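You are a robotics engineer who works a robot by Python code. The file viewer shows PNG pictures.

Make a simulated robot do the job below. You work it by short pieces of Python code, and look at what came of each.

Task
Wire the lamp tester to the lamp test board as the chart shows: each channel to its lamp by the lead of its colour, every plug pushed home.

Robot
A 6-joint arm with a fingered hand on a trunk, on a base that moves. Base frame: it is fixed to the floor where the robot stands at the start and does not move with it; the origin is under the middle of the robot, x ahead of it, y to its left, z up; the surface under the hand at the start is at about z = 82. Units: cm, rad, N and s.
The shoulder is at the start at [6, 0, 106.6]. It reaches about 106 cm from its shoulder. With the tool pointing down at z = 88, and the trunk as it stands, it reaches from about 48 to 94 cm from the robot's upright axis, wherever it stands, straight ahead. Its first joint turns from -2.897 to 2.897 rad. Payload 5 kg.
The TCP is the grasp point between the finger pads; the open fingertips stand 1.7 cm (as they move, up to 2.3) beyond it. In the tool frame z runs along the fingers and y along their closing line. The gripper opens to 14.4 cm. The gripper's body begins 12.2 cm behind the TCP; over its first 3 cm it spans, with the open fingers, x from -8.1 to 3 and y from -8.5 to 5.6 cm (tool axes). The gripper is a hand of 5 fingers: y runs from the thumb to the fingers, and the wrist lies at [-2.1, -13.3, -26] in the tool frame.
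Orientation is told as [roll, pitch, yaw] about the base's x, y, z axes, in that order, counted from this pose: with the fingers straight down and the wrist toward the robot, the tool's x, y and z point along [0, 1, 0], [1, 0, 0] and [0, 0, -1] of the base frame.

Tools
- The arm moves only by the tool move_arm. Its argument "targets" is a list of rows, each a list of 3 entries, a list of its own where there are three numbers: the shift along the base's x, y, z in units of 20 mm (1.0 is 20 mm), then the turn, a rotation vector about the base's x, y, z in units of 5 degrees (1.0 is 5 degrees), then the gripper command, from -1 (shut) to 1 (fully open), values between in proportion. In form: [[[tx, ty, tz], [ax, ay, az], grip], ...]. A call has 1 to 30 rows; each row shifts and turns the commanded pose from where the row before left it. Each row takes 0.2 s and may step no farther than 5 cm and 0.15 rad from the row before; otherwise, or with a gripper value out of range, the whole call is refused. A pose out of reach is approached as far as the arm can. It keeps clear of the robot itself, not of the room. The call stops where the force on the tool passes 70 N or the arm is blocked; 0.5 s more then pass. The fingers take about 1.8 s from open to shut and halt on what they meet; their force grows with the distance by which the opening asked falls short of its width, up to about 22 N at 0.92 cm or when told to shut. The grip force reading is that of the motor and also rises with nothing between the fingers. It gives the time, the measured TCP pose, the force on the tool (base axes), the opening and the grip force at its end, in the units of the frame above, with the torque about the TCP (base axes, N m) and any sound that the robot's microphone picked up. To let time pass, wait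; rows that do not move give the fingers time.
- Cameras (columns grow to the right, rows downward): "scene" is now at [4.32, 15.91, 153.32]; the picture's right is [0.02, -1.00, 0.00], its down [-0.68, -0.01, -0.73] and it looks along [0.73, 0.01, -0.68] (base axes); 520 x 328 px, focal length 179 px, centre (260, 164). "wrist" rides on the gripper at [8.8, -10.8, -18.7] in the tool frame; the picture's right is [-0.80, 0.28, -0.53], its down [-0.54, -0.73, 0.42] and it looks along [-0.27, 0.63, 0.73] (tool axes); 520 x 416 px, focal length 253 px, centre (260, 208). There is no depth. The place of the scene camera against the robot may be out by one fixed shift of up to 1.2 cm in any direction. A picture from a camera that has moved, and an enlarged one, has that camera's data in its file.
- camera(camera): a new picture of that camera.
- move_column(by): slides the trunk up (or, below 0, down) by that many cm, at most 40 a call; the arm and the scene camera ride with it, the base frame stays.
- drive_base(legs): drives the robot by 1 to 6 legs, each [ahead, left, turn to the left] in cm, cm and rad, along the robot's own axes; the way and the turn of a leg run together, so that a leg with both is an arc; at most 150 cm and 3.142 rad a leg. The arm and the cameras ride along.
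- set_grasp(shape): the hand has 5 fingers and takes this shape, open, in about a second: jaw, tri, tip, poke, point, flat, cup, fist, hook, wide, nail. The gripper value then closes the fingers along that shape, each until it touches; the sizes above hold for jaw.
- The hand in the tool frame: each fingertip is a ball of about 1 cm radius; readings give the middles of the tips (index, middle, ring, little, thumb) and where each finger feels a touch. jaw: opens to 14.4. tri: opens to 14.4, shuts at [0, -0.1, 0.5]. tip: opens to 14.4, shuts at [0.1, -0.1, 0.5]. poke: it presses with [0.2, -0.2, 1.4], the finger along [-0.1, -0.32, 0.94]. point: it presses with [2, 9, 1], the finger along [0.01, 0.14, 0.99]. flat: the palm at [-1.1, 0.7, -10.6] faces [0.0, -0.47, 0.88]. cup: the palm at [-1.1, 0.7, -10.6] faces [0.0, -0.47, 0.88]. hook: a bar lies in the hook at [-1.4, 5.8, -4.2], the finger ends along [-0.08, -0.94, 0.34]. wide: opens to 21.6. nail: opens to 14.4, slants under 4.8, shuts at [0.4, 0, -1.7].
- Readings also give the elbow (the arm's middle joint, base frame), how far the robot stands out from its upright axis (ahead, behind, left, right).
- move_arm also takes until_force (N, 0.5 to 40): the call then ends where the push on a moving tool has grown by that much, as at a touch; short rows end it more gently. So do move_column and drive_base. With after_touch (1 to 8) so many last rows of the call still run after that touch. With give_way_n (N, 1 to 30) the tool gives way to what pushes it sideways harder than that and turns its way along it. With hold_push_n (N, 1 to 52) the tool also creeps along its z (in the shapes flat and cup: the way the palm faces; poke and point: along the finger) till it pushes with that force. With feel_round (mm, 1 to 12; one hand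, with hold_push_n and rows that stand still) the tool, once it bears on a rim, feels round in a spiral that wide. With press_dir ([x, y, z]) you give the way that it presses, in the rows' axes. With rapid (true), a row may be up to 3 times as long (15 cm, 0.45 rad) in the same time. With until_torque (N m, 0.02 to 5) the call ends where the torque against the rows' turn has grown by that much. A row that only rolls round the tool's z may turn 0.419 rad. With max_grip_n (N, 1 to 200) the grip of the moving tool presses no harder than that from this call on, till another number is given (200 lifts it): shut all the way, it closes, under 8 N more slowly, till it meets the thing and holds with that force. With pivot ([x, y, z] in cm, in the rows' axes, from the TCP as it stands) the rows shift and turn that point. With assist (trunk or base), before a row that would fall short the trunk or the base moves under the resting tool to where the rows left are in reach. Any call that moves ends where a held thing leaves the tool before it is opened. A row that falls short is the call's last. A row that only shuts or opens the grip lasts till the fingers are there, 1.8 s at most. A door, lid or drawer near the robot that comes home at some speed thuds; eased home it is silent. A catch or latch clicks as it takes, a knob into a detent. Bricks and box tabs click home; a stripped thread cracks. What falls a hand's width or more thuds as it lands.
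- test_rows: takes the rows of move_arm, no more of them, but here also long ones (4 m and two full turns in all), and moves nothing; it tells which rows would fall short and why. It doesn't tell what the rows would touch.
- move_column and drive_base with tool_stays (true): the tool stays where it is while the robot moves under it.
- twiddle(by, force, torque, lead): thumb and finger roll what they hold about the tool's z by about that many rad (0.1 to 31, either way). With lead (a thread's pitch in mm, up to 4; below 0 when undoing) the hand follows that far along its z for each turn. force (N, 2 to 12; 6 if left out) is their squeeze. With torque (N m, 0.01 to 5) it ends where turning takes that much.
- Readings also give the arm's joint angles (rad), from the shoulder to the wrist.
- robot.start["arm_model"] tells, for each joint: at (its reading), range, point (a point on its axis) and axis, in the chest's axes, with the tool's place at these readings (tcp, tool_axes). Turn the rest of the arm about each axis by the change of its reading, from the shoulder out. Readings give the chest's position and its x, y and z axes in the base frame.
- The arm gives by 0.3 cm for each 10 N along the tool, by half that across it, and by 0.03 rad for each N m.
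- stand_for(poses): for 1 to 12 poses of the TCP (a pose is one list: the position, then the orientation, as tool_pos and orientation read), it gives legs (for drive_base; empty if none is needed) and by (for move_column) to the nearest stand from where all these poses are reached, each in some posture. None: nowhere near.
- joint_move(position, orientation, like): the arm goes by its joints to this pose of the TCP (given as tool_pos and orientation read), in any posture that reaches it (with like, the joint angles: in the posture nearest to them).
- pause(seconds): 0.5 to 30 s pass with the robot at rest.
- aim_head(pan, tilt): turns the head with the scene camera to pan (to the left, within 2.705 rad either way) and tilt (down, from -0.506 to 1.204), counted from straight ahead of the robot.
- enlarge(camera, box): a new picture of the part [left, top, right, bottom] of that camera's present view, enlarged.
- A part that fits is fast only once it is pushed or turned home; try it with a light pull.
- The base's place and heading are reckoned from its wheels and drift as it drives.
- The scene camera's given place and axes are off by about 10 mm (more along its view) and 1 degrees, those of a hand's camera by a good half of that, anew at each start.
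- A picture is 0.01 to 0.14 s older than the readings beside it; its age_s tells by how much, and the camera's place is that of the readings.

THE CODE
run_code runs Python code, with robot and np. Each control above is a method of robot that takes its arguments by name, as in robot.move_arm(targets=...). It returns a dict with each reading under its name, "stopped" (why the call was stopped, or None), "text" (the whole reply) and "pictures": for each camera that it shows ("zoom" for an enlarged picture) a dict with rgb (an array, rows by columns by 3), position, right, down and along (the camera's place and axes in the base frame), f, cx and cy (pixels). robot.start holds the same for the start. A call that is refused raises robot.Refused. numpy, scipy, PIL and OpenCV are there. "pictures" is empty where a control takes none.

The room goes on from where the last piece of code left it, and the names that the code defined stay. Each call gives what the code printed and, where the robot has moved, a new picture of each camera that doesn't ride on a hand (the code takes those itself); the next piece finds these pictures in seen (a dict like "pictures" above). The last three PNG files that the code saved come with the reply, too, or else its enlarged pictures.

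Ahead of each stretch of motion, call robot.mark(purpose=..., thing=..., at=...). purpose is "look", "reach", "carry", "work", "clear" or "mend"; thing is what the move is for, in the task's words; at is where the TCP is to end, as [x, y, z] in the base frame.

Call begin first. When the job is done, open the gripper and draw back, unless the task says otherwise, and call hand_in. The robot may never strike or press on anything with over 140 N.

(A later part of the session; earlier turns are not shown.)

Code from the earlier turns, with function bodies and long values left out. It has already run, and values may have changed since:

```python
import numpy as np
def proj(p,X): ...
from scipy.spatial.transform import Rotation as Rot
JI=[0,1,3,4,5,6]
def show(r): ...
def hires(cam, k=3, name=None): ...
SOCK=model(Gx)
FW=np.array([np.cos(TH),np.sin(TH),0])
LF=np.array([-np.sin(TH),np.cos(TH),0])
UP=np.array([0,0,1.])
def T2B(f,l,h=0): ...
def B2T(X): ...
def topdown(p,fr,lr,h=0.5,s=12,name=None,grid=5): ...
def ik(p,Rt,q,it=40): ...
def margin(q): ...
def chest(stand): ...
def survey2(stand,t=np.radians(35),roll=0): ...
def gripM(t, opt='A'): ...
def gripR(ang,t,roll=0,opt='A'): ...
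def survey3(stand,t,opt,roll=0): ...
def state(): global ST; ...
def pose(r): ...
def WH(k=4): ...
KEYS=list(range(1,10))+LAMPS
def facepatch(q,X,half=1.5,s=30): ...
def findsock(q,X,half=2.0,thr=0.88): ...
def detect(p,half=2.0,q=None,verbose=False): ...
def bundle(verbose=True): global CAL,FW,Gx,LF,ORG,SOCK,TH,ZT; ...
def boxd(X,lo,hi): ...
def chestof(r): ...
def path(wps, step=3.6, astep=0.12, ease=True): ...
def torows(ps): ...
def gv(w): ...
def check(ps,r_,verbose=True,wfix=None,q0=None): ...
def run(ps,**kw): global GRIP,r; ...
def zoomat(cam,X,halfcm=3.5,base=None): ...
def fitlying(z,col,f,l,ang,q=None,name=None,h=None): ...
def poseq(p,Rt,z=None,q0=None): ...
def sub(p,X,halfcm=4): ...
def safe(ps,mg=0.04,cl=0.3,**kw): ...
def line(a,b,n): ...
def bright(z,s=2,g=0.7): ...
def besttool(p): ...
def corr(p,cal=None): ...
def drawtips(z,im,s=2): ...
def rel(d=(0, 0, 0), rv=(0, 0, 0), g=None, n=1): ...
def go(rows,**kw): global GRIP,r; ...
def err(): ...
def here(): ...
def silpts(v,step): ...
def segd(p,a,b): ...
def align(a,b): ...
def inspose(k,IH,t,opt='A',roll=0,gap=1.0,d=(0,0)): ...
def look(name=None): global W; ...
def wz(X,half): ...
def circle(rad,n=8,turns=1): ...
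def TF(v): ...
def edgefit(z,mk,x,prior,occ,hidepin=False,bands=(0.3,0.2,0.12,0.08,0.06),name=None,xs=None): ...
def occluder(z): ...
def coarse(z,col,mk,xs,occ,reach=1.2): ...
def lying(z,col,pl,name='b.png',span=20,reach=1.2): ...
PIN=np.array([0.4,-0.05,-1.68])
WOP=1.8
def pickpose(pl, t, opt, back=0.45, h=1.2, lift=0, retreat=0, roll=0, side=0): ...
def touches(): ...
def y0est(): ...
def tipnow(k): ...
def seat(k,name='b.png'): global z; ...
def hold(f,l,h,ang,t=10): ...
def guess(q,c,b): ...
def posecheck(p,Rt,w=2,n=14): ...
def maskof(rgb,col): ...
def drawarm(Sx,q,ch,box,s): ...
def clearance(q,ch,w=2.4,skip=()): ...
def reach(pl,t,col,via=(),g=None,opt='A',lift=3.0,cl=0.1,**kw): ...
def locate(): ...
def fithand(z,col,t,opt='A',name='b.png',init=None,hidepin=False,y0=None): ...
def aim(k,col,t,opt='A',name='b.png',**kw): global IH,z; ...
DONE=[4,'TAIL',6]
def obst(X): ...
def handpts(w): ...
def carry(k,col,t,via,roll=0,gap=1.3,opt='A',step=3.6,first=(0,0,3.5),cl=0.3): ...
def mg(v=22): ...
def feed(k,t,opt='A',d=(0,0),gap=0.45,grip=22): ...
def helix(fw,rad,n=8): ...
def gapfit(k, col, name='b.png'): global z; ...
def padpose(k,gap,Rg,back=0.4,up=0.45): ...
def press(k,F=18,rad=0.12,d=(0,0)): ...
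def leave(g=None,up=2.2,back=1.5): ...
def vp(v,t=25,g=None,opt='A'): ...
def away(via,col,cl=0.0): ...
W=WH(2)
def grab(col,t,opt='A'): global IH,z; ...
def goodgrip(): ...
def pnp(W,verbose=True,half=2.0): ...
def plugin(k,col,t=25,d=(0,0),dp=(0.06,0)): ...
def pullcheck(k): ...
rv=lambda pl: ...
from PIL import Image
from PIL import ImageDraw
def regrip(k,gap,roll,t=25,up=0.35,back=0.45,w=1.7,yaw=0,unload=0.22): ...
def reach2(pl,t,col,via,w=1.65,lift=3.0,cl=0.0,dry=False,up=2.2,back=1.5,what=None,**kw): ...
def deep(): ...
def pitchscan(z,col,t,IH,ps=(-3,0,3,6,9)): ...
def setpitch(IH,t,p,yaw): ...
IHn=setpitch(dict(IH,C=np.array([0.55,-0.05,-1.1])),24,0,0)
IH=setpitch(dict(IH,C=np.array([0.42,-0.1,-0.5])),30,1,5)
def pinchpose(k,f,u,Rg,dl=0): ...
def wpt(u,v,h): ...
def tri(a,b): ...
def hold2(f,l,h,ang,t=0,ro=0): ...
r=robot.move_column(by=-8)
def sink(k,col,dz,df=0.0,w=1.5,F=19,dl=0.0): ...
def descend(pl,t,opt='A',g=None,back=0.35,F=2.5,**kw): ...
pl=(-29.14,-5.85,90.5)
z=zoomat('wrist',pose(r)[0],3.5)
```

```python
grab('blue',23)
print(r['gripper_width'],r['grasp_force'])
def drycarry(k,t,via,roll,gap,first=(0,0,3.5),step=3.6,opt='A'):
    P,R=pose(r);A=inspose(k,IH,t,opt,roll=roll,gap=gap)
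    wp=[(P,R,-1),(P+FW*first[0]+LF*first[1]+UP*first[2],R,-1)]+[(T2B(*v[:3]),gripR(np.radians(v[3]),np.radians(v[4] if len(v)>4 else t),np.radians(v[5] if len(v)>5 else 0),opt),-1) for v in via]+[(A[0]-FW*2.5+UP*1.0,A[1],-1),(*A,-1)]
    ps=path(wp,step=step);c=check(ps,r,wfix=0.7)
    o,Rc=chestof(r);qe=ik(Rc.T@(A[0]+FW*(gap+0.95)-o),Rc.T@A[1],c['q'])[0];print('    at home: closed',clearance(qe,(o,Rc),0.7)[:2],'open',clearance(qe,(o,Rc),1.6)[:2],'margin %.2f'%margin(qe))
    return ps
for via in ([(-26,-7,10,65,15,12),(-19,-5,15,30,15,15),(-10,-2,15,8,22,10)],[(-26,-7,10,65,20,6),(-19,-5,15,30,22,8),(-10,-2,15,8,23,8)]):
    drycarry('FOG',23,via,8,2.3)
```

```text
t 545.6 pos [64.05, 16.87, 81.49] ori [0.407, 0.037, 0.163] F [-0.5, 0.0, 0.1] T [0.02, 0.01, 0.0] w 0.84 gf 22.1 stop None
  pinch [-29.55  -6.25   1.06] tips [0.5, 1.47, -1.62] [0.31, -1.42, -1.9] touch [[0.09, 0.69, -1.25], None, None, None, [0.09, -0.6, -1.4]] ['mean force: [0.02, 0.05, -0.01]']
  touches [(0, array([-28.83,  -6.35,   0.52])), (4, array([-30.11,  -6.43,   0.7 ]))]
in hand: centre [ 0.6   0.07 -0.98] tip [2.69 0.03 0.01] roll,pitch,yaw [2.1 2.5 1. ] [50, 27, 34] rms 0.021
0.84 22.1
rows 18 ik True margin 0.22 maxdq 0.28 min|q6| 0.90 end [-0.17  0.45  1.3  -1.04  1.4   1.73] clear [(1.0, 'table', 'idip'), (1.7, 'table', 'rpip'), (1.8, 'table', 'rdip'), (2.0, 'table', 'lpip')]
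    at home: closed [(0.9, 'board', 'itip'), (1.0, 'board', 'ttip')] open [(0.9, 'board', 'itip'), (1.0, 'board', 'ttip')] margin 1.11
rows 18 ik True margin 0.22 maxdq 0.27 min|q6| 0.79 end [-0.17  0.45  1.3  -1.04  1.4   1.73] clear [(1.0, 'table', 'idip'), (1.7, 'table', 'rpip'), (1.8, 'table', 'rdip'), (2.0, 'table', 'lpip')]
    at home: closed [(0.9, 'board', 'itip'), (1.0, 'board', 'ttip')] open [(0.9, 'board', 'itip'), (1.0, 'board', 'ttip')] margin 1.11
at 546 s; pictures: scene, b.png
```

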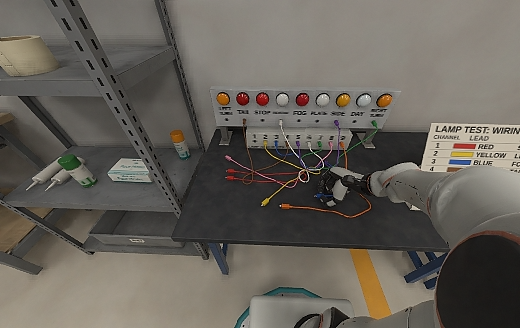

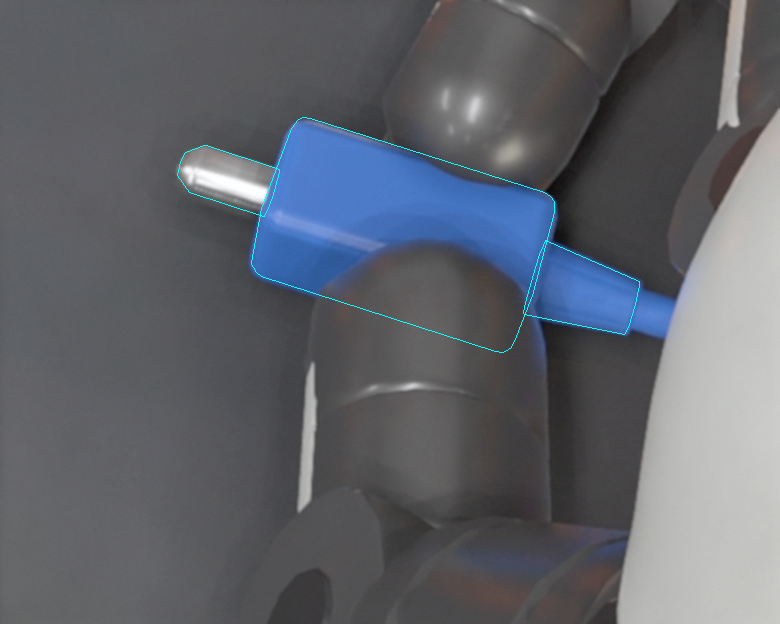

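```python
e=carry('FOG','blue',23,[(-26,-7,10,65,17,10),(-19,-5.5,15,30,18,12),(-10,-2,15,8,22,9)],roll=8,gap=2.3,cl=0.2)
print(TF(r['contact_force']))
S=hires('scene',6);topdown(S,(-48,6),(-42,46),s=14,name='c.png')
```

```text
rows 18 ik True margin 0.22 maxdq 0.27 min|q6| 0.89 end [-0.17  0.45  1.3  -1.04  1.4   1.73] clear [(1.0, 'table', 'idip'), (1.7, 'table', 'rpip'), (1.8, 'table', 'rdip'), (2.0, 'table', 'lpip')]
  at home: closed [(0.9, 'board', 'itip'), (1.0, 'board', 'ttip')] open [(0.9, 'board', 'itip'), (1.0, 'board', 'ttip')] margin 1.11
t 549.7 pos [92.84, 27.4, 94.11] ori [0.439, 0.135, -1.447] F [-0.4, 0.8, -0.2] T [-0.01, 0.01, -0.01] w 0.83 gf 22.2 stop None
  table frame [ 0.46  0.23 11.98] miss [0.2  0.03 0.1 ] [-5.  2. -5.] q [-0.171, 0.454, 0.0, 1.292, -1.044, 1.41, 1.73]
  touch [[0.06, 0.65, -1.31], None, None, None, [0.07, -0.57, -1.45]]
pnp ['FOG'] shift [ 0.06 -0.08  0.05] rot [ 0.  -0.  -0.1] rms 0.05
in hand: centre [ 0.57  0.07 -0.92] tip [ 2.7  -0.08 -0.01] roll,pitch,yaw [-1.6  0.2  3.7] [52, 25, 33] rms 0.014
pin tip from socket (f,l,h) [-2.    0.09  0.21] axis yaw 2.1 pitch 2.4
[-0.28  0.85 -0.2 ]
at 550 s; pictures: scene, a.png, b.png, c.png
```

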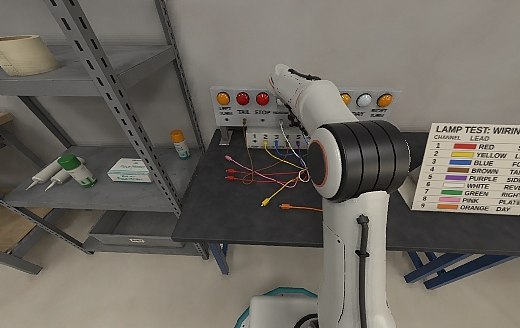

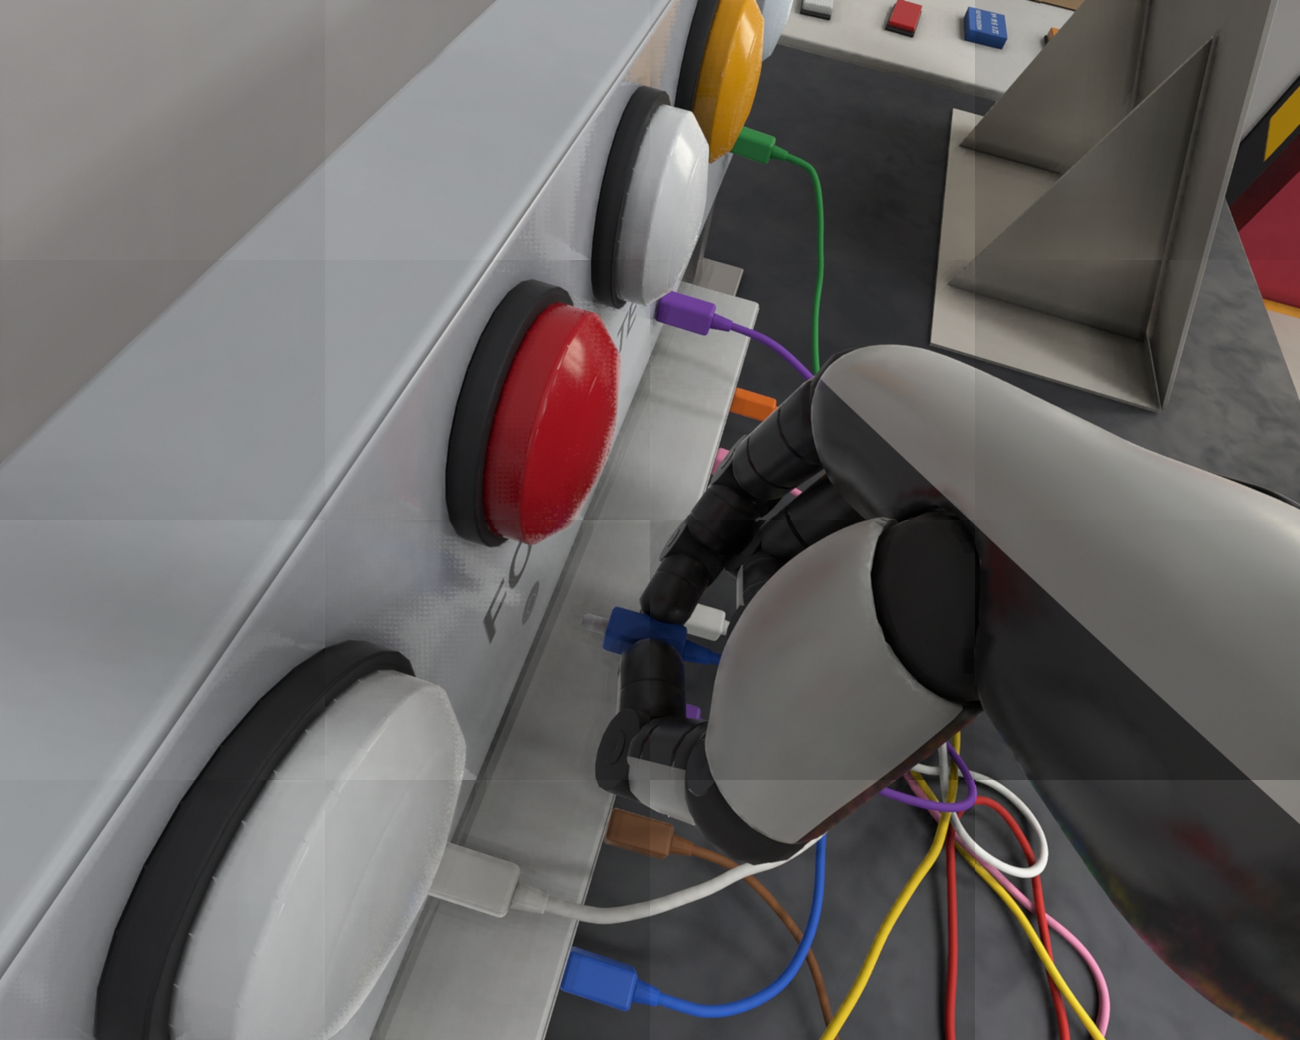

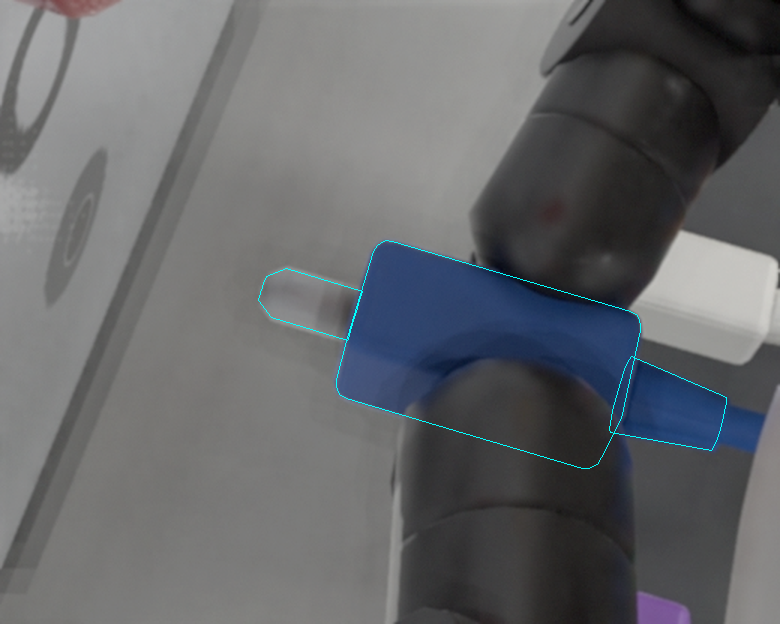

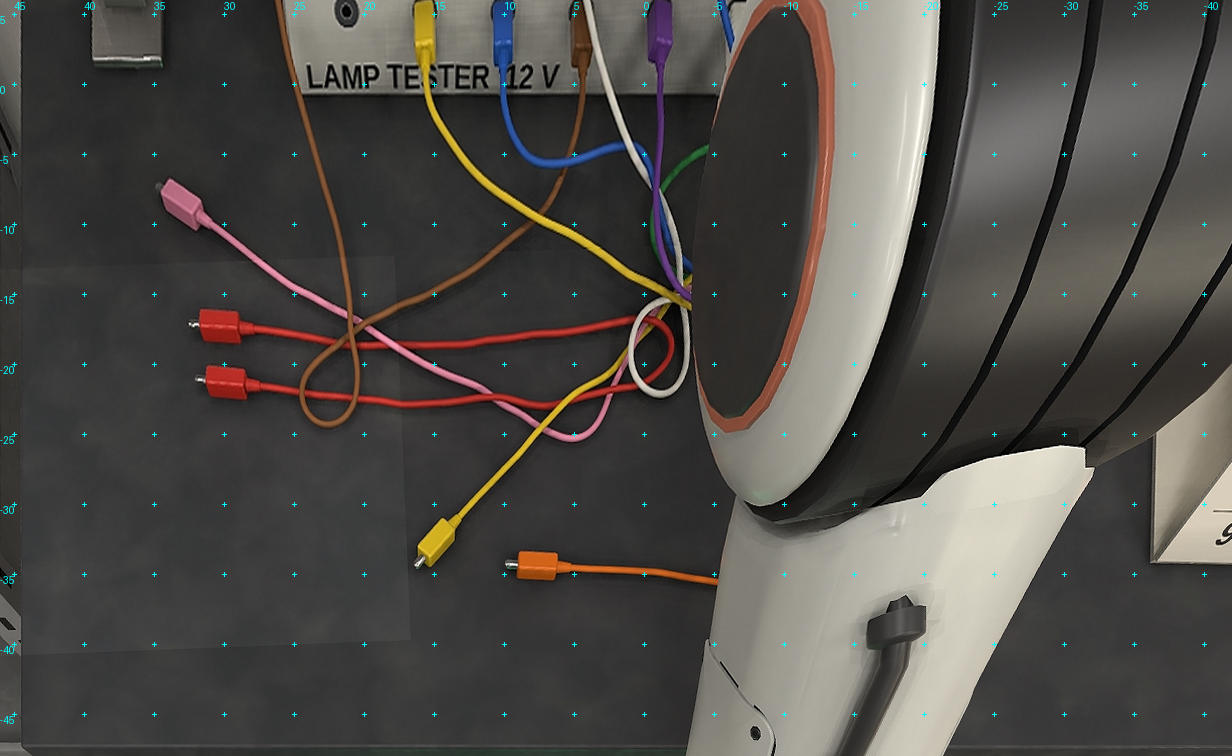

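```python
s=plugin('FOG','blue',23,dp=(0.06,-0.08));print(s,DONE)
```

```text
t 552.2 pos [94.86, 27.77, 93.85] ori [0.402, 0.13, -1.485] F [-1.3, 0.4, 0.0] T [0.0, -0.03, 0.06] w 0.81 gf 20.8 stop stopped in row 10: the force on the tool changed by as much as was asked; the commanded pose now lies on the row's line, as far along as the tool got
  pinch [ 2.21  0.15 13.42] tips [0.5, 1.47, -1.62] [0.29, -1.53, -1.75] touch [[0.15, 0.76, -1.33], None, None, None, [0.17, -0.6, -1.4]] []
  tip at [ 0.07  0.06 -0.18] F [-1.23  0.59  0.  ]
t 554.9 pos [95.78, 27.86, 93.89] ori [0.402, 0.136, -1.488] F [-17.1, -1.9, 3.4] T [0.03, -0.2, -0.03] w 0.85 gf 21.5 stop None
  pinch [ 3.13  0.09 13.46] tips [0.42, 1.33, -1.57] [0.12, -1.53, -1.86] touch [[0.14, 0.71, -1.21], None, None, None, [-0.14, -0.57, -1.35]] ['mean force: [-15.49, -2.82, 2.0]', 'heard: snap']
  tip at [ 0.99  0.   -0.14] F [-17.19   0.63   3.4 ] SNAP
t 556.1 pos [95.55, 27.85, 93.93] ori [0.403, 0.131, -1.483] F [4.1, 1.8, 1.4] T [-0.05, 0.03, 0.04] w 0.8 gf 21.2 stop None
  pinch [ 2.9   0.12 13.5 ] tips [0.57, 1.35, -1.57] [0.42, -1.53, -1.76] touch [[0.18, 0.61, -1.32], None, None, None, [0.25, -0.7, -1.34]] ['mean force: [-0.66, 0.05, 2.06]']
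  pull [4.32 1.18 1.4 ] moved [-0.23  0.02  0.04]
pnp: no sockets
  gap 0.16 roll,pitch,yaw [-3.  -0.  -2.9] [49, 28, 0] rms 0.007
True [4, 'TAIL', 6, 7, 'RIGHT', 8, 3, 'REVERSE', 2, 5, 9, 'SIDE', 'FOG']
at 556 s; pictures: scene, b.png
```

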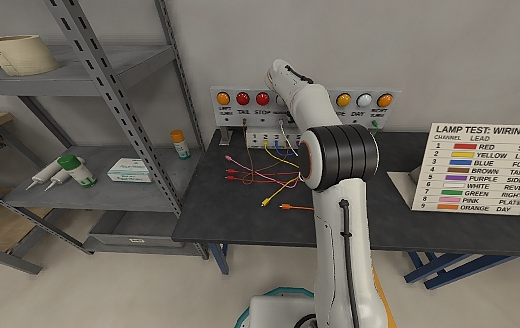

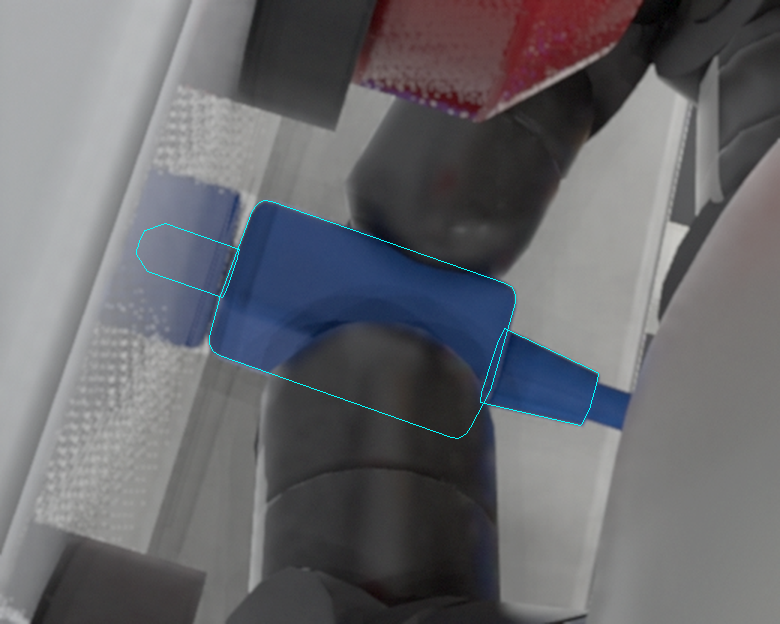

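```python
po=(-33.9,7.7,88)
pre,wp=leave(g=gv(1.7));g=gv(2.0)
for end in ((-27,4,11,65,15,10),(-26,3,12,55,15,12),(-28,5,10,75,18,8)):
    ps=pre+path(wp+[vp((-8,0,16.5,10,20,10),g=g),vp((-19,1.5,15,35,15,14),g=g),vp(end,g=g)],astep=0.135)[1:]
    c=check(ps,r,wfix=1.8)
    for dl in (0,6,12,18,22):
        r2=dict(r);r2['chest position']=(np.array(r['chest position'])+LF*dl).tolist()
        H1=pickpose(po,23,'A',lift=3,roll=2);H2=pickpose(po,23,'A',lift=0,roll=2)
        print('   dl',dl,end=' ');c2=check(line(ps[-1],(*H1,g),4)+line((*H1,g),(*H2,g),2),r2,wfix=1.8,q0=c['q'])
print(KEYS)
```

```text
rows 14 ik True margin 0.40 maxdq 0.17 min|q6| 0.91 end [ 0.01 -0.33  2.16 -0.25  0.91  0.31] clear [(0.3, 'plug', 'itip'), (0.4, 'plug', 'ttip'), (1.1, 'plug', 'mdip'), (1.2, 'board', 'itip')]
   dl 0 rows 7 ik True margin -0.04 maxdq 0.33 min|q6| 0.59 end [ 0.17 -0.42  2.6   0.73  0.59 -0.82] clear [(1.1, 'table', 'idip'), (1.8, 'table', 'rpip'), (2.0, 'table', 'rdip'), (2.1, 'table', 'mdip')]
   dl 6 rows 7 ik True margin 0.00 maxdq 0.30 min|q6| 0.75 end [ 0.39 -0.36  2.56  0.75  0.75 -1.09] clear [(1.1, 'table', 'idip'), (1.8, 'table', 'rpip'), (2.0, 'table', 'rdip'), (2.1, 'table', 'mdip')]
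   dl 12 rows 7 ik True margin 0.08 maxdq 0.48 min|q6| 0.88 end [ 0.58 -0.27  2.49  0.72  0.89 -1.29] clear [(1.1, 'table', 'idip'), (1.8, 'table', 'rpip'), (2.0, 'table', 'rdip'), (2.1, 'table', 'mdip')]
   dl 18 rows 7 ik True margin 0.17 maxdq 0.69 min|q6| 0.96 end [ 0.74 -0.16  2.39  0.67  1.   -1.44] clear [(1.1, 'table', 'idip'), (1.8, 'table', 'rpip'), (2.0, 'table', 'rdip'), (2.1, 'table', 'mdip')]
   dl 22 rows 7 ik True margin 0.25 maxdq 0.81 min|q6| 1.00 end [ 0.82 -0.08  2.31  0.63  1.06 -1.51] clear [(1.1, 'table', 'idip'), (1.8, 'table', 'rpip'), (2.0, 'table', 'rdip'), (2.1, 'table', 'mdip')]
rows 13 ik True margin 0.46 maxdq 0.15 min|q6| 0.99 end [-0.01 -0.3   2.11 -0.38  0.99  0.53] clear [(0.3, 'plug', 'itip'), (0.4, 'plug', 'ttip'), (1.1, 'plug', 'mdip'), (1.2, 'board', 'itip')]
   dl 0 rows 7 ik True margin -0.04 maxdq 0.41 min|q6| 0.59 end [ 0.17 -0.42  2.6   0.73  0.59 -0.82] clear [(1.1, 'table', 'idip'), (1.8, 'table', 'rpip'), (2.0, 'table', 'rdip'), (2.1, 'table', 'mdip')]
   dl 6 rows 7 ik True margin 0.00 maxdq 0.38 min|q6| 0.75 end [ 0.39 -0.36  2.56  0.75  0.75 -1.09] clear [(1.1, 'table', 'idip'), (1.8, 'table', 'rpip'), (2.0, 'table', 'rdip'), (2.1, 'table', 'mdip')]
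   dl 12 rows 7 ik True margin 0.08 maxdq 0.44 min|q6| 0.87 end [ 0.58 -0.27  2.49  0.72  0.89 -1.29] clear [(1.1, 'table', 'idip'), (1.8, 'table', 'rpip'), (2.0, 'table', 'rdip'), (2.1, 'table', 'mdip')]
   dl 18 rows 7 ik True margin 0.17 maxdq 0.64 min|q6| 0.94 end [ 0.74 -0.16  2.39  0.67  1.   -1.44] clear [(1.1, 'table', 'idip'), (1.8, 'table', 'rpip'), (2.0, 'table', 'rdip'), (2.1, 'table', 'mdip')]
   dl 22 rows 7 ik True margin 0.25 maxdq 0.76 min|q6| 0.98 end [ 0.82 -0.08  2.31  0.63  1.06 -1.51] clear [(1.1, 'table', 'idip'), (1.8, 'table', 'rpip'), (2.0, 'table', 'rdip'), (2.1, 'table', 'mdip')]
rows 16 ik True margin 0.33 maxdq 0.20 min|q6| 0.84 end [ 0.07 -0.36  2.23  0.    0.84 -0.02] clear [(0.3, 'plug', 'itip'), (0.4, 'plug', 'ttip'), (1.1, 'plug', 'mdip'), (1.2, 'board', 'itip')]
   dl 0 rows 7 ik True margin -0.04 maxdq 0.21 min|q6| 0.59 end [ 0.17 -0.42  2.6   0.73  0.59 -0.82] clear [(1.1, 'table', 'idip'), (1.8, 'table', 'rpip'), (2.0, 'table', 'rdip'), (2.1, 'table', 'mdip')]
   dl 6 rows 7 ik True margin 0.00 maxdq 0.27 min|q6| 0.75 end [ 0.39 -0.36  2.56  0.75  0.75 -1.09] clear [(1.1, 'table', 'idip'), (1.8, 'table', 'rpip'), (2.0, 'table', 'rdip'), (2.1, 'table', 'mdip')]
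   dl 12 rows 7 ik True margin 0.08 maxdq 0.51 min|q6| 0.89 end [ 0.58 -0.27  2.49  0.72  0.89 -1.29] clear [(1.1, 'table', 'idip'), (1.8, 'table', 'rpip'), (2.0, 'table', 'rdip'), (2.1, 'table', 'mdip')]
   dl 18 rows 7 ik True margin 0.17 maxdq 0.70 min|q6| 1.00 end [ 0.74 -0.16  2.39  0.67  1.   -1.44] clear [(1.1, 'table', 'idip'), (1.8, 'table', 'rpip'), (2.0, 'table', 'rdip'), (2.1, 'table', 'mdip')]
   dl 22 rows 7 ik True margin 0.25 maxdq 0.80 min|q6| 1.06 end [ 0.82 -0.08  2.31  0.63  1.06 -1.51] clear [(1.1, 'table', 'idip'), (1.8, 'table', 'rpip'), (2.0, 'table', 'rdip'), (2.1, 'table', 'mdip')]
[1, 2, 3, 4, 5, 6, 7, 8, 9, 'LEFT', 'TAIL', 'STOP', 'REVERSE', 'FOG', 'PLATE', 'SIDE', 'DAY', 'RIGHT']
at 556 s; pictures: none, as the robot has not moved
```

```python
pre,wp=leave(g=gv(1.7));g=gv(2.0)
ps=pre+path(wp+[vp((-8,0,16.5,10,20,10),g=g),vp((-19,1.5,15,35,15,14),g=g),vp((-28,5,10,75,18,8),g=g)],astep=0.135)[1:]
safe(ps,cl=0.1,wfix=1.8)
robot.mark(purpose='reach',thing='plug of the orange lead',at=pickpose(po,23,'A',roll=2)[0].tolist())
run(ps);look('a.png');Wb=W
S=hires('scene',6);Sb=S;ob=detect(S,verbose=True)
topdown(S,(-48,6),(-42,46),s=14,name='c.png')
z=zoomat('scene',SOCK['FOG'],5);bright(z,1.5).save('b.png')
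```

```text
rows 16 ik True margin 0.33 maxdq 0.20 min|q6| 0.84 end [ 0.07 -0.36  2.23  0.    0.84 -0.02] clear [(0.3, 'plug', 'itip'), (0.4, 'plug', 'ttip'), (1.1, 'plug', 'mdip'), (1.2, 'board', 'itip')]
t 562.1 pos [63.77, 28.01, 92.09] ori [0.311, 0.14, -0.118] F [-0.3, -1.0, 0.3] T [0.01, -0.02, 0.01] w 1.99 gf 0.2 stop None
  table frame [-28.21   5.11   9.96] miss [-0.22  0.08 -0.04] [-3.  1. -3.] q [0.068, -0.365, 0.0, 2.236, -0.003, 0.834, -0.007]
pnp [1, 'PLATE', 'DAY'] shift [ 0.1  -0.13 -0.  ] rot [-0.3  0.3 -0.3] rms 0.17
1 [ 0.06 -0.03] 0.96; LEFT [ 0.06 -0.03] 0.95; STOP [ 0.05 -0.03] 0.94; PLATE [ 0.06 -0.03] 0.94;
at 562 s; pictures: scene, a.png, c.png, b.png
```

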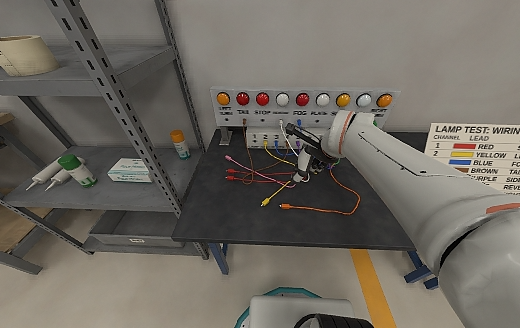

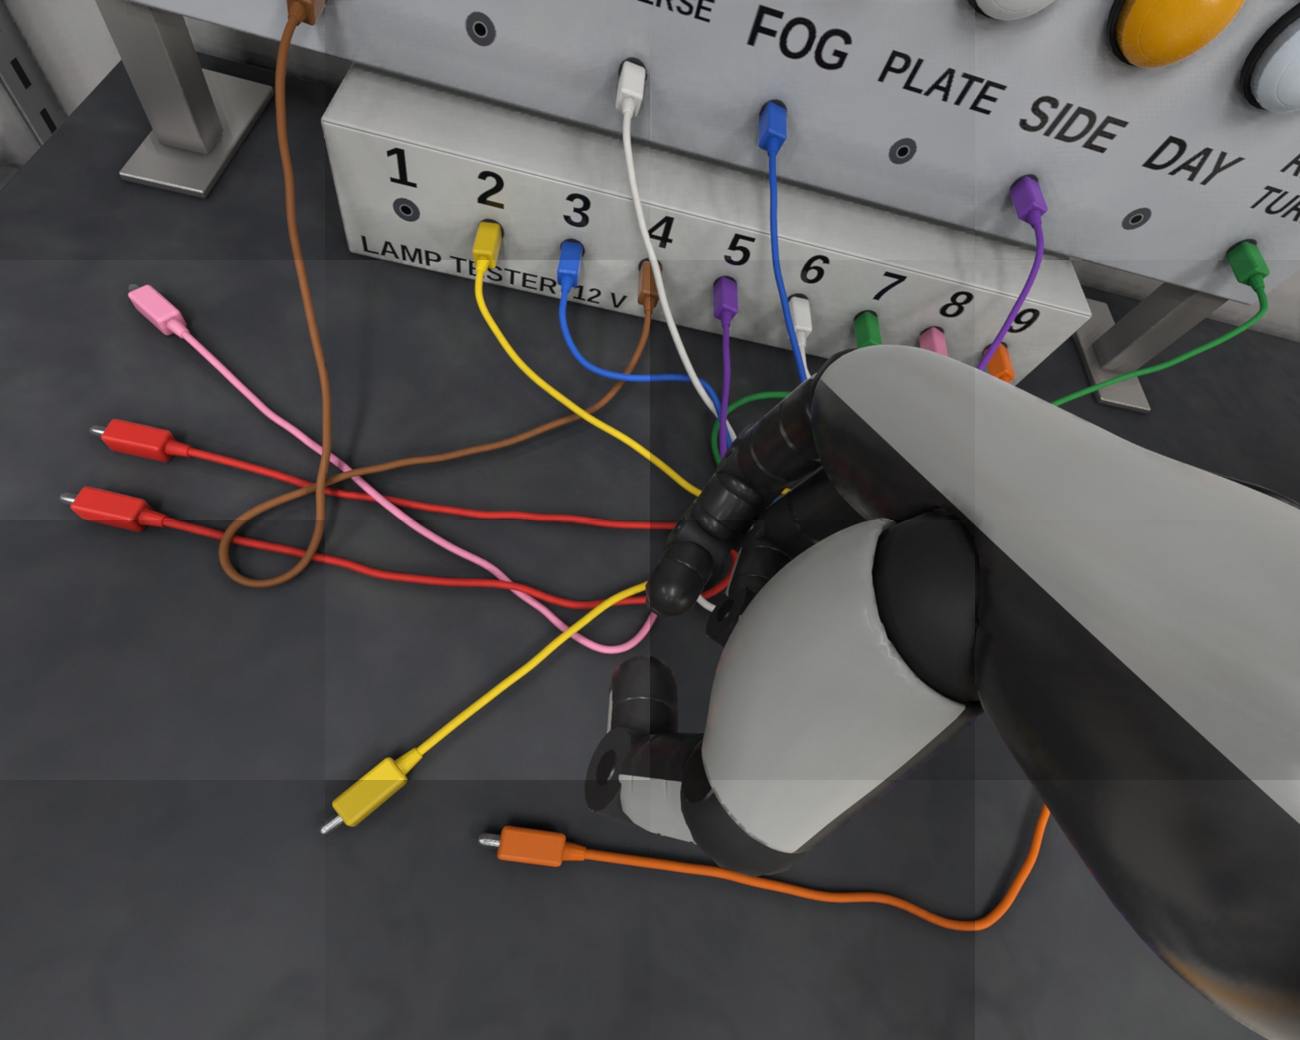

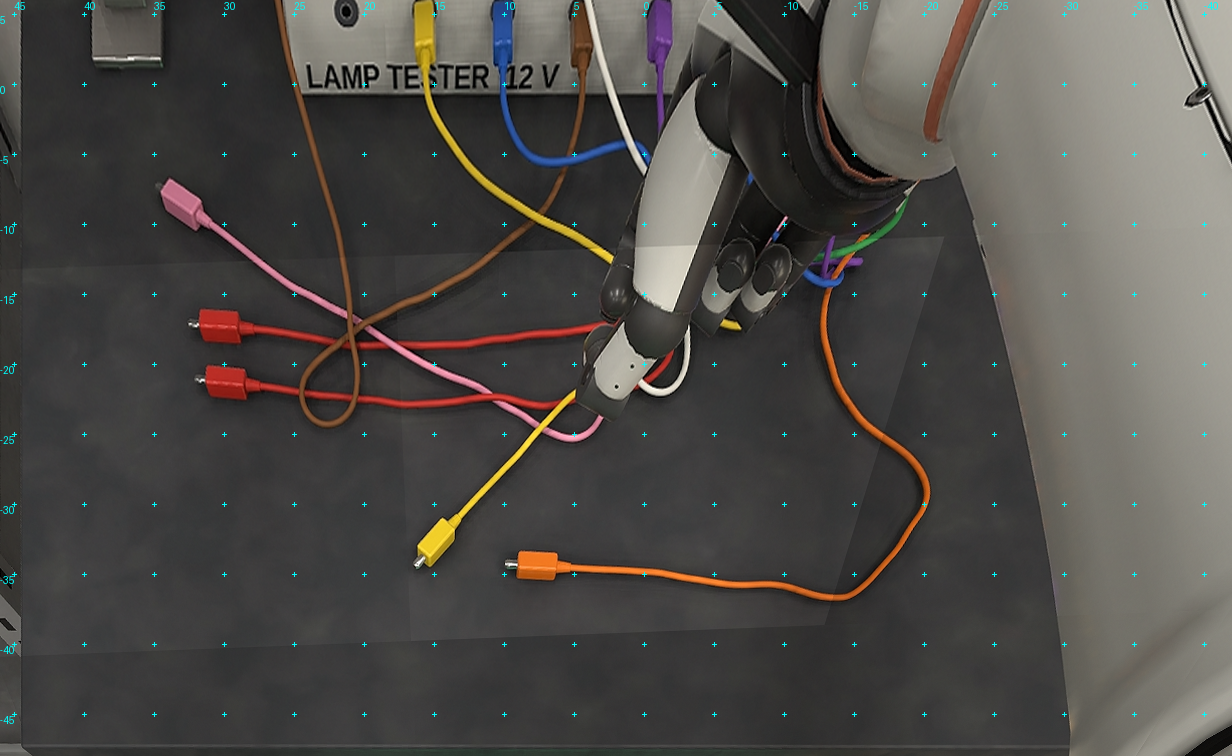

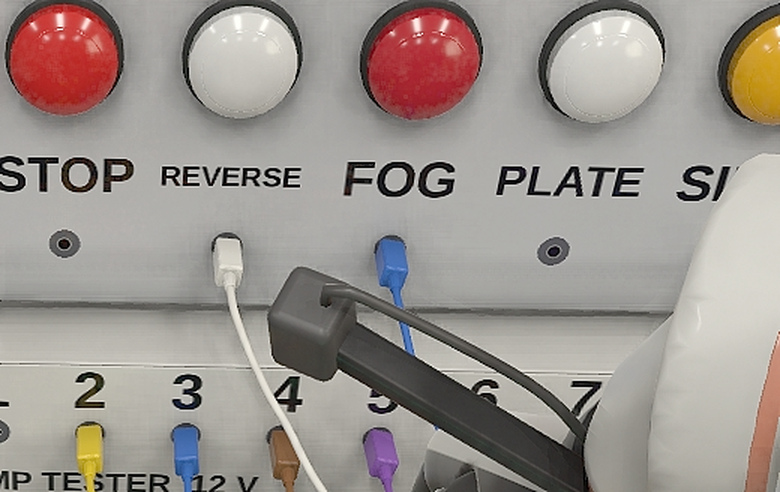

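```python
robot.mark(purpose='look',thing='floor to the left of the base',at=pose(r)[0].tolist())
r=robot.aim_head(pan=1.3,tilt=1.15);show(r)
p=robot.camera(camera='scene')['pictures']['scene']
im=Image.fromarray(p['rgb']).resize((1300,820),Image.LANCZOS);d=ImageDraw.Draw(im)
c0=np.array([*r['robot x, y, heading'][:2],0.]);
for dl,col in ((0,(0,255,255)),(18,(255,0,0))):
    a=np.linspace(0,2*np.pi,100);X=c0+LF*dl+31.9*np.c_[np.cos(a),np.sin(a),0*a];uv=proj(corr(p),X)*2.5
    d.line([tuple(x) for x in uv],fill=col)
im.save('a.png')
```

```text
t 564.0 pos [63.77, 28.01, 92.1] ori [0.311, 0.14, -0.118] F [0.8, -0.4, 0.3] T [0.01, -0.01, -0.04] w 1.99 gf 0.0 stop None
at 564 s; pictures: scene, a.png
```

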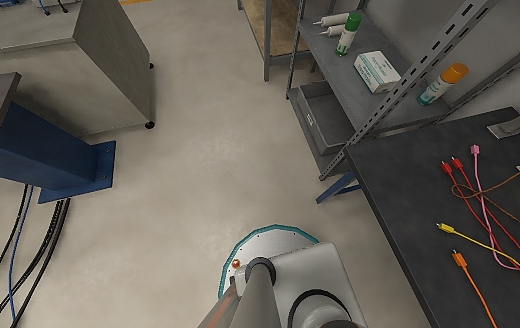

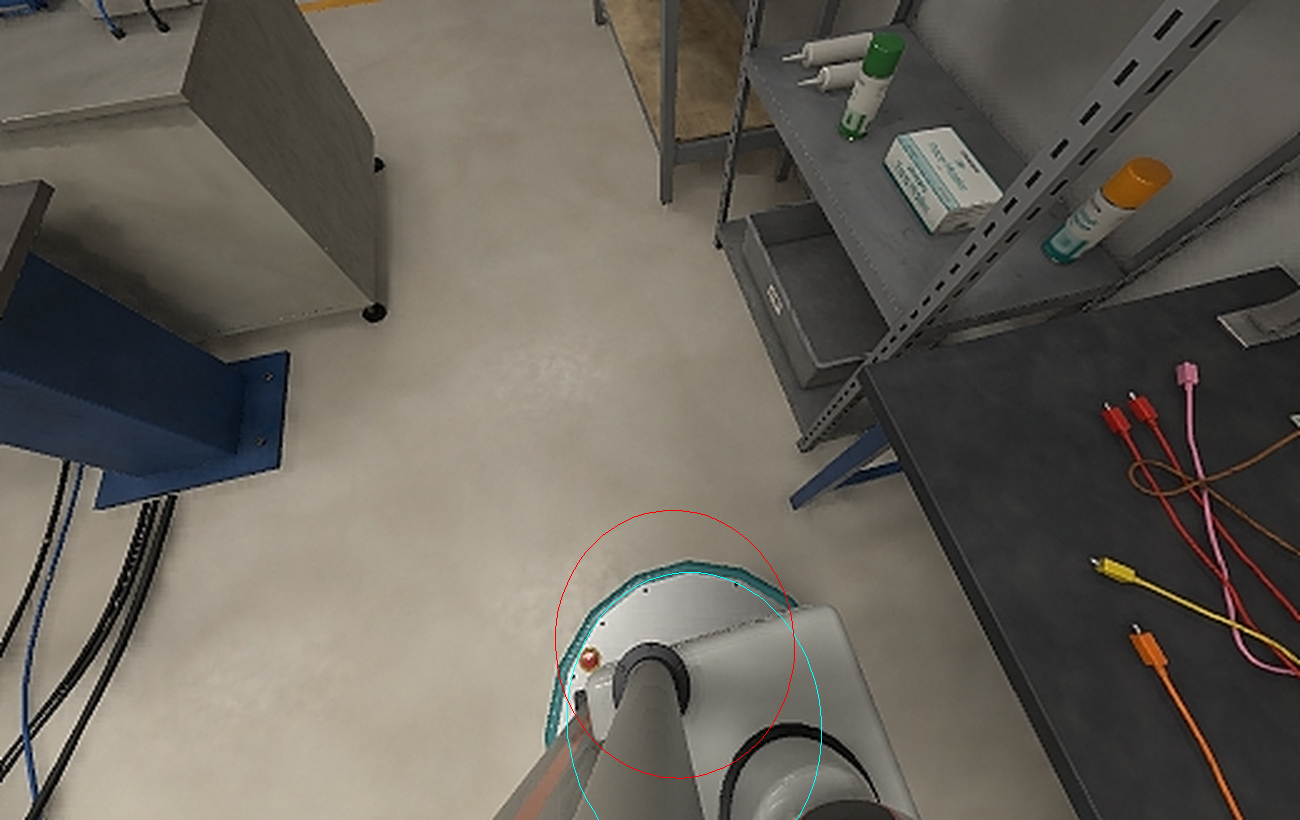

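```python
IHg=dict(IH)
targets={'orange':(*pickpose(po,23,'A',roll=2),),'redlo':pickpose((-21.3,30.2,88),23,'A',roll=2),'redup':pickpose((-17.2,30.3,88),23,'A',roll=2),'yellow':pickpose((-33.1,14.8,135),23,'A',roll=2),'pink':pickpose((-8.5,33,50),23,'A',roll=2),
 's1':inspose(1,IHn,23,roll=-9,gap=-0.95),'STOP':inspose('STOP',IHn,23,roll=8,gap=-0.95),'LEFT':inspose('LEFT',IHn,23,roll=8,gap=-0.95),'PLATE':inspose('PLATE',IHn,23,roll=8,gap=-0.95),'DAY':inspose('DAY',IHn,23,roll=8,gap=-0.95)}
o0,Rc=chestof(r)
seeds={'orange':[.74,-.16,2.39,.67,1,-1.44],'redlo':[0,-.1,2.3,.98,.37,-.86],'redup':[0,-.1,2.3,.98,.37,-.86],'yellow':[.6,0,2.2,.5,1.3,-1.7],'pink':[-.1,-.1,2.2,-.9,.6,1.0]}
for df,dl in ((0,18),(0,21),(-2,20),(2,20),(0,24)):
    o=o0+FW*df+LF*dl;print(df,dl)
    for k,(p,Rt) in targets.items():
        q0=np.zeros(7);q0[JI]=seeds.get(k,[-0.1,0.45,1.3,-1.04,1.4,1.73]);q,ok=ik(Rc.T@(p-o),Rc.T@Rt,q0)
        print('   %-7s'%k,ok,q[JI].round(2),'margin %.2f'%margin(q),[c for c in clearance(q,(o,Rc),1.6) if c[1]!='table' and c[2] not in('itip','ttip')][:2])
```

```text
0 18
   orange  True [ 0.73 -0.16  2.39  0.67  0.99 -1.43] margin 0.18 [(22.1, 'plug', 'ipip'), (23.0, 'plug', 'imcp')]
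   redlo   True [-0.01 -0.04  2.27  0.76  0.44 -0.65] margin 0.30 [(13.8, 'plug', 'pe'), (14.3, 'tester', 'ipip')]
   redup   True [-0.01  0.07  2.14  0.73  0.45 -0.63] margin 0.42 [(10.0, 'plug', 'pe'), (10.4, 'tester', 'ipip')]
   yellow  True [ 0.5   0.12  2.08  0.34  1.45 -1.92] margin 0.48 [(18.1, 'plug', 'pe'), (19.9, 'plug', 'pb')]
   pink    True [-0.29  0.23  1.95 -0.95  0.51  1.66] margin 0.62 [(4.4, 'tester', 'ipip'), (5.4, 'tester', 'imcp')]
   s1      True [-0.32  0.56  1.45 -1.39  1.45  1.99] margin 1.02 [(0.7, 'plug', 'idip'), (1.0, 'plug', 'imid')]
   STOP    True [-0.14  0.57  1.13 -1.03  1.45  1.62] margin 1.09 [(1.1, 'board', 'imid'), (1.1, 'board', 'tip')]
   LEFT    True [-0.4   0.76  0.82 -1.17  1.76  1.63] margin 0.78 [(1.1, 'board', 'imid'), (1.1, 'board', 'tip')]
   PLATE   True [ 0.26  0.61  1.05 -0.82  1.22  1.31] margin 1.02 [(1.1, 'board', 'imid'), (1.1, 'board', 'tip')]
   DAY     True [ 0.5   0.94  0.51 -0.7   1.35  0.92] margin 0.48 [(1.1, 'board', 'imid'), (1.1, 'board', 'tip')]
0 21
   orange  True [ 0.8  -0.1   2.33  0.64  1.04 -1.49] margin 0.23 [(22.1, 'plug', 'ipip'), (23.0, 'plug', 'imcp')]
   redlo   True [ 0.07 -0.04  2.26  0.79  0.49 -0.77] margin 0.30 [(13.8, 'plug', 'pe'), (14.3, 'tester', 'ipip')]
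   redup   True [ 0.06  0.07  2.14  0.76  0.5  -0.73] margin 0.42 [(10.0, 'plug', 'pe'), (10.4, 'tester', 'ipip')]
   yellow  True [ 0.56  0.16  2.04  0.29  1.5  -1.97] margin 0.53 [(18.1, 'plug', 'pe'), (19.9, 'plug', 'pb')]
   pink    True [-0.23  0.21  1.97 -0.9   0.47  1.6 ] margin 0.59 [(4.4, 'tester', 'ipip'), (5.4, 'tester', 'imcp')]
   s1      True [-0.27  0.54  1.49 -1.38  1.4   1.99] margin 1.01 [(0.7, 'plug', 'idip'), (1.0, 'plug', 'imid')]
   STOP    True [-0.1   0.55  1.15 -1.    1.41  1.6 ] margin 1.11 [(1.1, 'board', 'imid'), (1.1, 'board', 'tip')]
   LEFT    True [-0.35  0.71  0.9  -1.14  1.69  1.65] margin 0.87 [(1.1, 'board', 'imid'), (1.1, 'board', 'tip')]
   PLATE   True [ 0.31  0.64  1.   -0.79  1.21  1.25] margin 0.97 [(1.1, 'board', 'imid'), (1.1, 'board', 'tip')]
   DAY     False [ 0.53  1.03  0.35 -0.69  1.41  0.84] margin 0.31 [(1.5, 'board', 'imid'), (1.5, 'board', 'tip')]
-2 20
   orange  True [ 0.74 -0.08  2.31  0.67  1.   -1.44] margin 0.26 [(22.1, 'plug', 'ipip'), (23.0, 'plug', 'imcp')]
   redlo   True [ 0.04  0.02  2.21  0.77  0.48 -0.72] margin 0.36 [(13.8, 'plug', 'pe'), (14.3, 'tester', 'ipip')]
   redup   True [ 0.04  0.12  2.08  0.73  0.49 -0.68] margin 0.48 [(10.0, 'plug', 'pe'), (10.4, 'tester', 'ipip')]
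   yellow  True [ 0.52  0.19  2.    0.31  1.48 -1.93] margin 0.57 [(18.1, 'plug', 'pe'), (19.9, 'plug', 'pb')]
   pink    True [-0.24  0.26  1.9  -0.89  0.49  1.58] margin 0.66 [(4.4, 'tester', 'ipip'), (5.4, 'tester', 'imcp')]
   s1      True [-0.28  0.6   1.39 -1.38  1.43  1.95] margin 1.05 [(0.7, 'plug', 'idip'), (1.0, 'plug', 'imid')]
   STOP    True [-0.11  0.63  1.03 -1.02  1.46  1.56] margin 0.99 [(1.1, 'board', 'imid'), (1.1, 'board', 'tip')]
   LEFT    True [-0.36  0.82  0.72 -1.17  1.78  1.57] margin 0.68 [(1.1, 'board', 'imid'), (1.1, 'board', 'tip')]
   PLATE   True [ 0.28  0.71  0.89 -0.81  1.27  1.24] margin 0.86 [(1.1, 'board', 'imid'), (1.1, 'board', 'tip')]
   DAY     False [ 0.51  1.18  0.09 -0.74  1.56  0.78] margin 0.05 [(1.3, 'plug', 'tip'), (2.3, 'board', 'imid')]
2 20
   orange  True [ 0.82 -0.16  2.39  0.63  1.06 -1.51] margin 0.17 [(22.1, 'plug', 'ipip'), (23.0, 'plug', 'imcp')]
   redlo   True [ 0.05 -0.09  2.32  0.79  0.47 -0.74] margin 0.24 [(13.8, 'plug', 'pe'), (14.3, 'tester', 'ipip')]
   redup   True [ 0.04  0.02  2.2   0.77  0.47 -0.72] margin 0.36 [(10.0, 'plug', 'pe'), (10.4, 'tester', 'ipip')]
   yellow  True [ 0.56  0.1   2.11  0.3   1.49 -1.98] margin 0.46 [(18.1, 'plug', 'pe'), (19.9, 'plug', 'pb')]
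   pink    True [-0.26  0.17  2.03 -0.95  0.48  1.66] margin 0.54 [(4.4, 'tester', 'ipip'), (5.4, 'tester', 'imcp')]
   s1      True [-0.3   0.49  1.55 -1.39  1.41  2.03] margin 0.98 [(0.7, 'plug', 'idip'), (1.0, 'plug', 'imid')]
   STOP    True [-0.12  0.49  1.24 -1.01  1.39  1.64] margin 1.21 [(1.1, 'board', 'imid'), (1.1, 'board', 'tip')]
   LEFT    True [-0.38  0.64  1.   -1.14  1.67  1.7 ] margin 0.97 [(1.1, 'board', 'imid'), (1.1, 'board', 'tip')]
   PLATE   True [ 0.3   0.56  1.13 -0.79  1.16  1.3 ] margin 1.09 [(1.1, 'board', 'imid'), (1.1, 'board', 'tip')]
   DAY     True [ 0.54  0.88  0.62 -0.66  1.28  0.92] margin 0.58 [(1.1, 'board', 'imid'), (1.1, 'board', 'tip')]
0 24
   orange  True [ 0.85 -0.04  2.27  0.61  1.09 -1.53] margin 0.30 [(22.1, 'plug', 'ipip'), (23.0, 'plug', 'imcp')]
   redlo   True [ 0.15 -0.03  2.26  0.8   0.55 -0.87] margin 0.31 [(13.8, 'plug', 'pe'), (14.3, 'tester', 'ipip')]
   redup   True [ 0.14  0.08  2.13  0.78  0.55 -0.83] margin 0.43 [(10.0, 'plug', 'pe'), (10.4, 'tester', 'ipip')]
   yellow  True [ 0.61  0.2   1.98  0.25  1.55 -2.02] margin 0.58 [(18.1, 'plug', 'pe'), (19.9, 'plug', 'pb')]
   pink    True [-0.16  0.19  1.99 -0.84  0.42  1.52] margin 0.57 [(4.4, 'tester', 'ipip'), (5.4, 'tester', 'imcp')]
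   s1      True [-0.22  0.52  1.52 -1.38  1.35  2.  ] margin 1.01 [(0.7, 'plug', 'idip'), (1.0, 'plug', 'imid')]
   STOP    True [-0.05  0.54  1.16 -0.98  1.37  1.57] margin 1.12 [(1.1, 'board', 'imid'), (1.1, 'board', 'tip')]
   LEFT    True [-0.31  0.66  0.97 -1.11  1.63  1.66] margin 0.93 [(1.1, 'board', 'imid'), (1.1, 'board', 'tip')]
   PLATE   True [ 0.35  0.68  0.94 -0.76  1.21  1.19] margin 0.91 [(1.1, 'board', 'imid'), (1.1, 'board', 'tip')]
   DAY     False [ 0.57  1.14  0.15 -0.68  1.5   0.75] margin 0.12 [(1.2, 'plug', 'tip'), (2.3, 'board', 'imid')]
at 564 s; pictures: none, as the robot has not moved
```

```python
r=robot.aim_head(pan=0.016,tilt=0.752);show(r)
robot.mark(purpose='reach',thing='plug of the orange lead',at=pickpose(po,23,'A',roll=2)[0].tolist())
r=robot.drive_base(legs=[[1.3,18,0]],tool_stays=True);show(r);print(r['text'])
print(B2T(pose(r)[0]))
W=WH();S=hires('scene',6);print('scene');oa=detect(S,verbose=True);print('wrist');ow=detect(W,verbose=True)
Image.fromarray(W['rgb']).resize((1300,1040),Image.LANCZOS).save('a.png')
```

```text
t 565.8 pos [63.78, 28.01, 92.1] ori [0.311, 0.14, -0.118] F [0.1, -0.5, 0.1] T [0.0, -0.01, 0.02] w 1.99 gf 0.1 stop None
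t 570.1 pos [63.78, 27.81, 91.97] ori [0.313, 0.138, -0.121] F [-1.1, -0.5, 0.2] T [0.01, 0.02, 0.01] w 1.99 gf 0.1 stop None
clock: 570.1
tool_pos: [63.78, 27.81, 91.97]
orientation: [0.313, 0.138, -0.121]
contact_force: [-1.1, -0.5, 0.2]
wrist_torque: [0.01, 0.02, 0.01]
gripper_width: 1.99
grasp_force: 0.1
shape: nail
fingertips: [[0.42, 2.2, -1.52], [-1.2, -0.52, -6.78], [-3.45, -1.0, -7.92], [-5.1, -1.19, -8.78], [0.43, -2.15, -1.77]]
joint angles: [0.592, -0.223, 0.0, 2.117, 0.248, 1.031, -0.73]
elbow: [16.3, 36.18, 127.04]
trunk travel left (down, up): [-32.6, 26.4]
robot x, y, heading: [14.07, 33.52, 0.153]
stands out: [56.5, 31.9, 31.9, 31.9]
chest position: [14.16, 33.42, 91.57]
chest axes: [[0.9879, 0.155, -0.0003], [-0.155, 0.9879, 0.0], [0.0003, 0.0, 1.0]]
head pan, tilt: [0.016, 0.754]
[-28.23   4.91   9.84]
scene
1 [-0.12 -0.16] 0.95; LEFT [-0.09 -0.12] 0.94; STOP [-0.14 -0.12] 0.94; PLATE [-0.19 -0.12] 0.94; DAY [-0.28 -0.12] 0.96; 
wrist
1 [-0.12 -0.13] 0.98; PLATE [-0.25 -0.15] 0.97; DAY [-0.36 -0.19] 0.98;
at 570 s; pictures: scene, a.png
```

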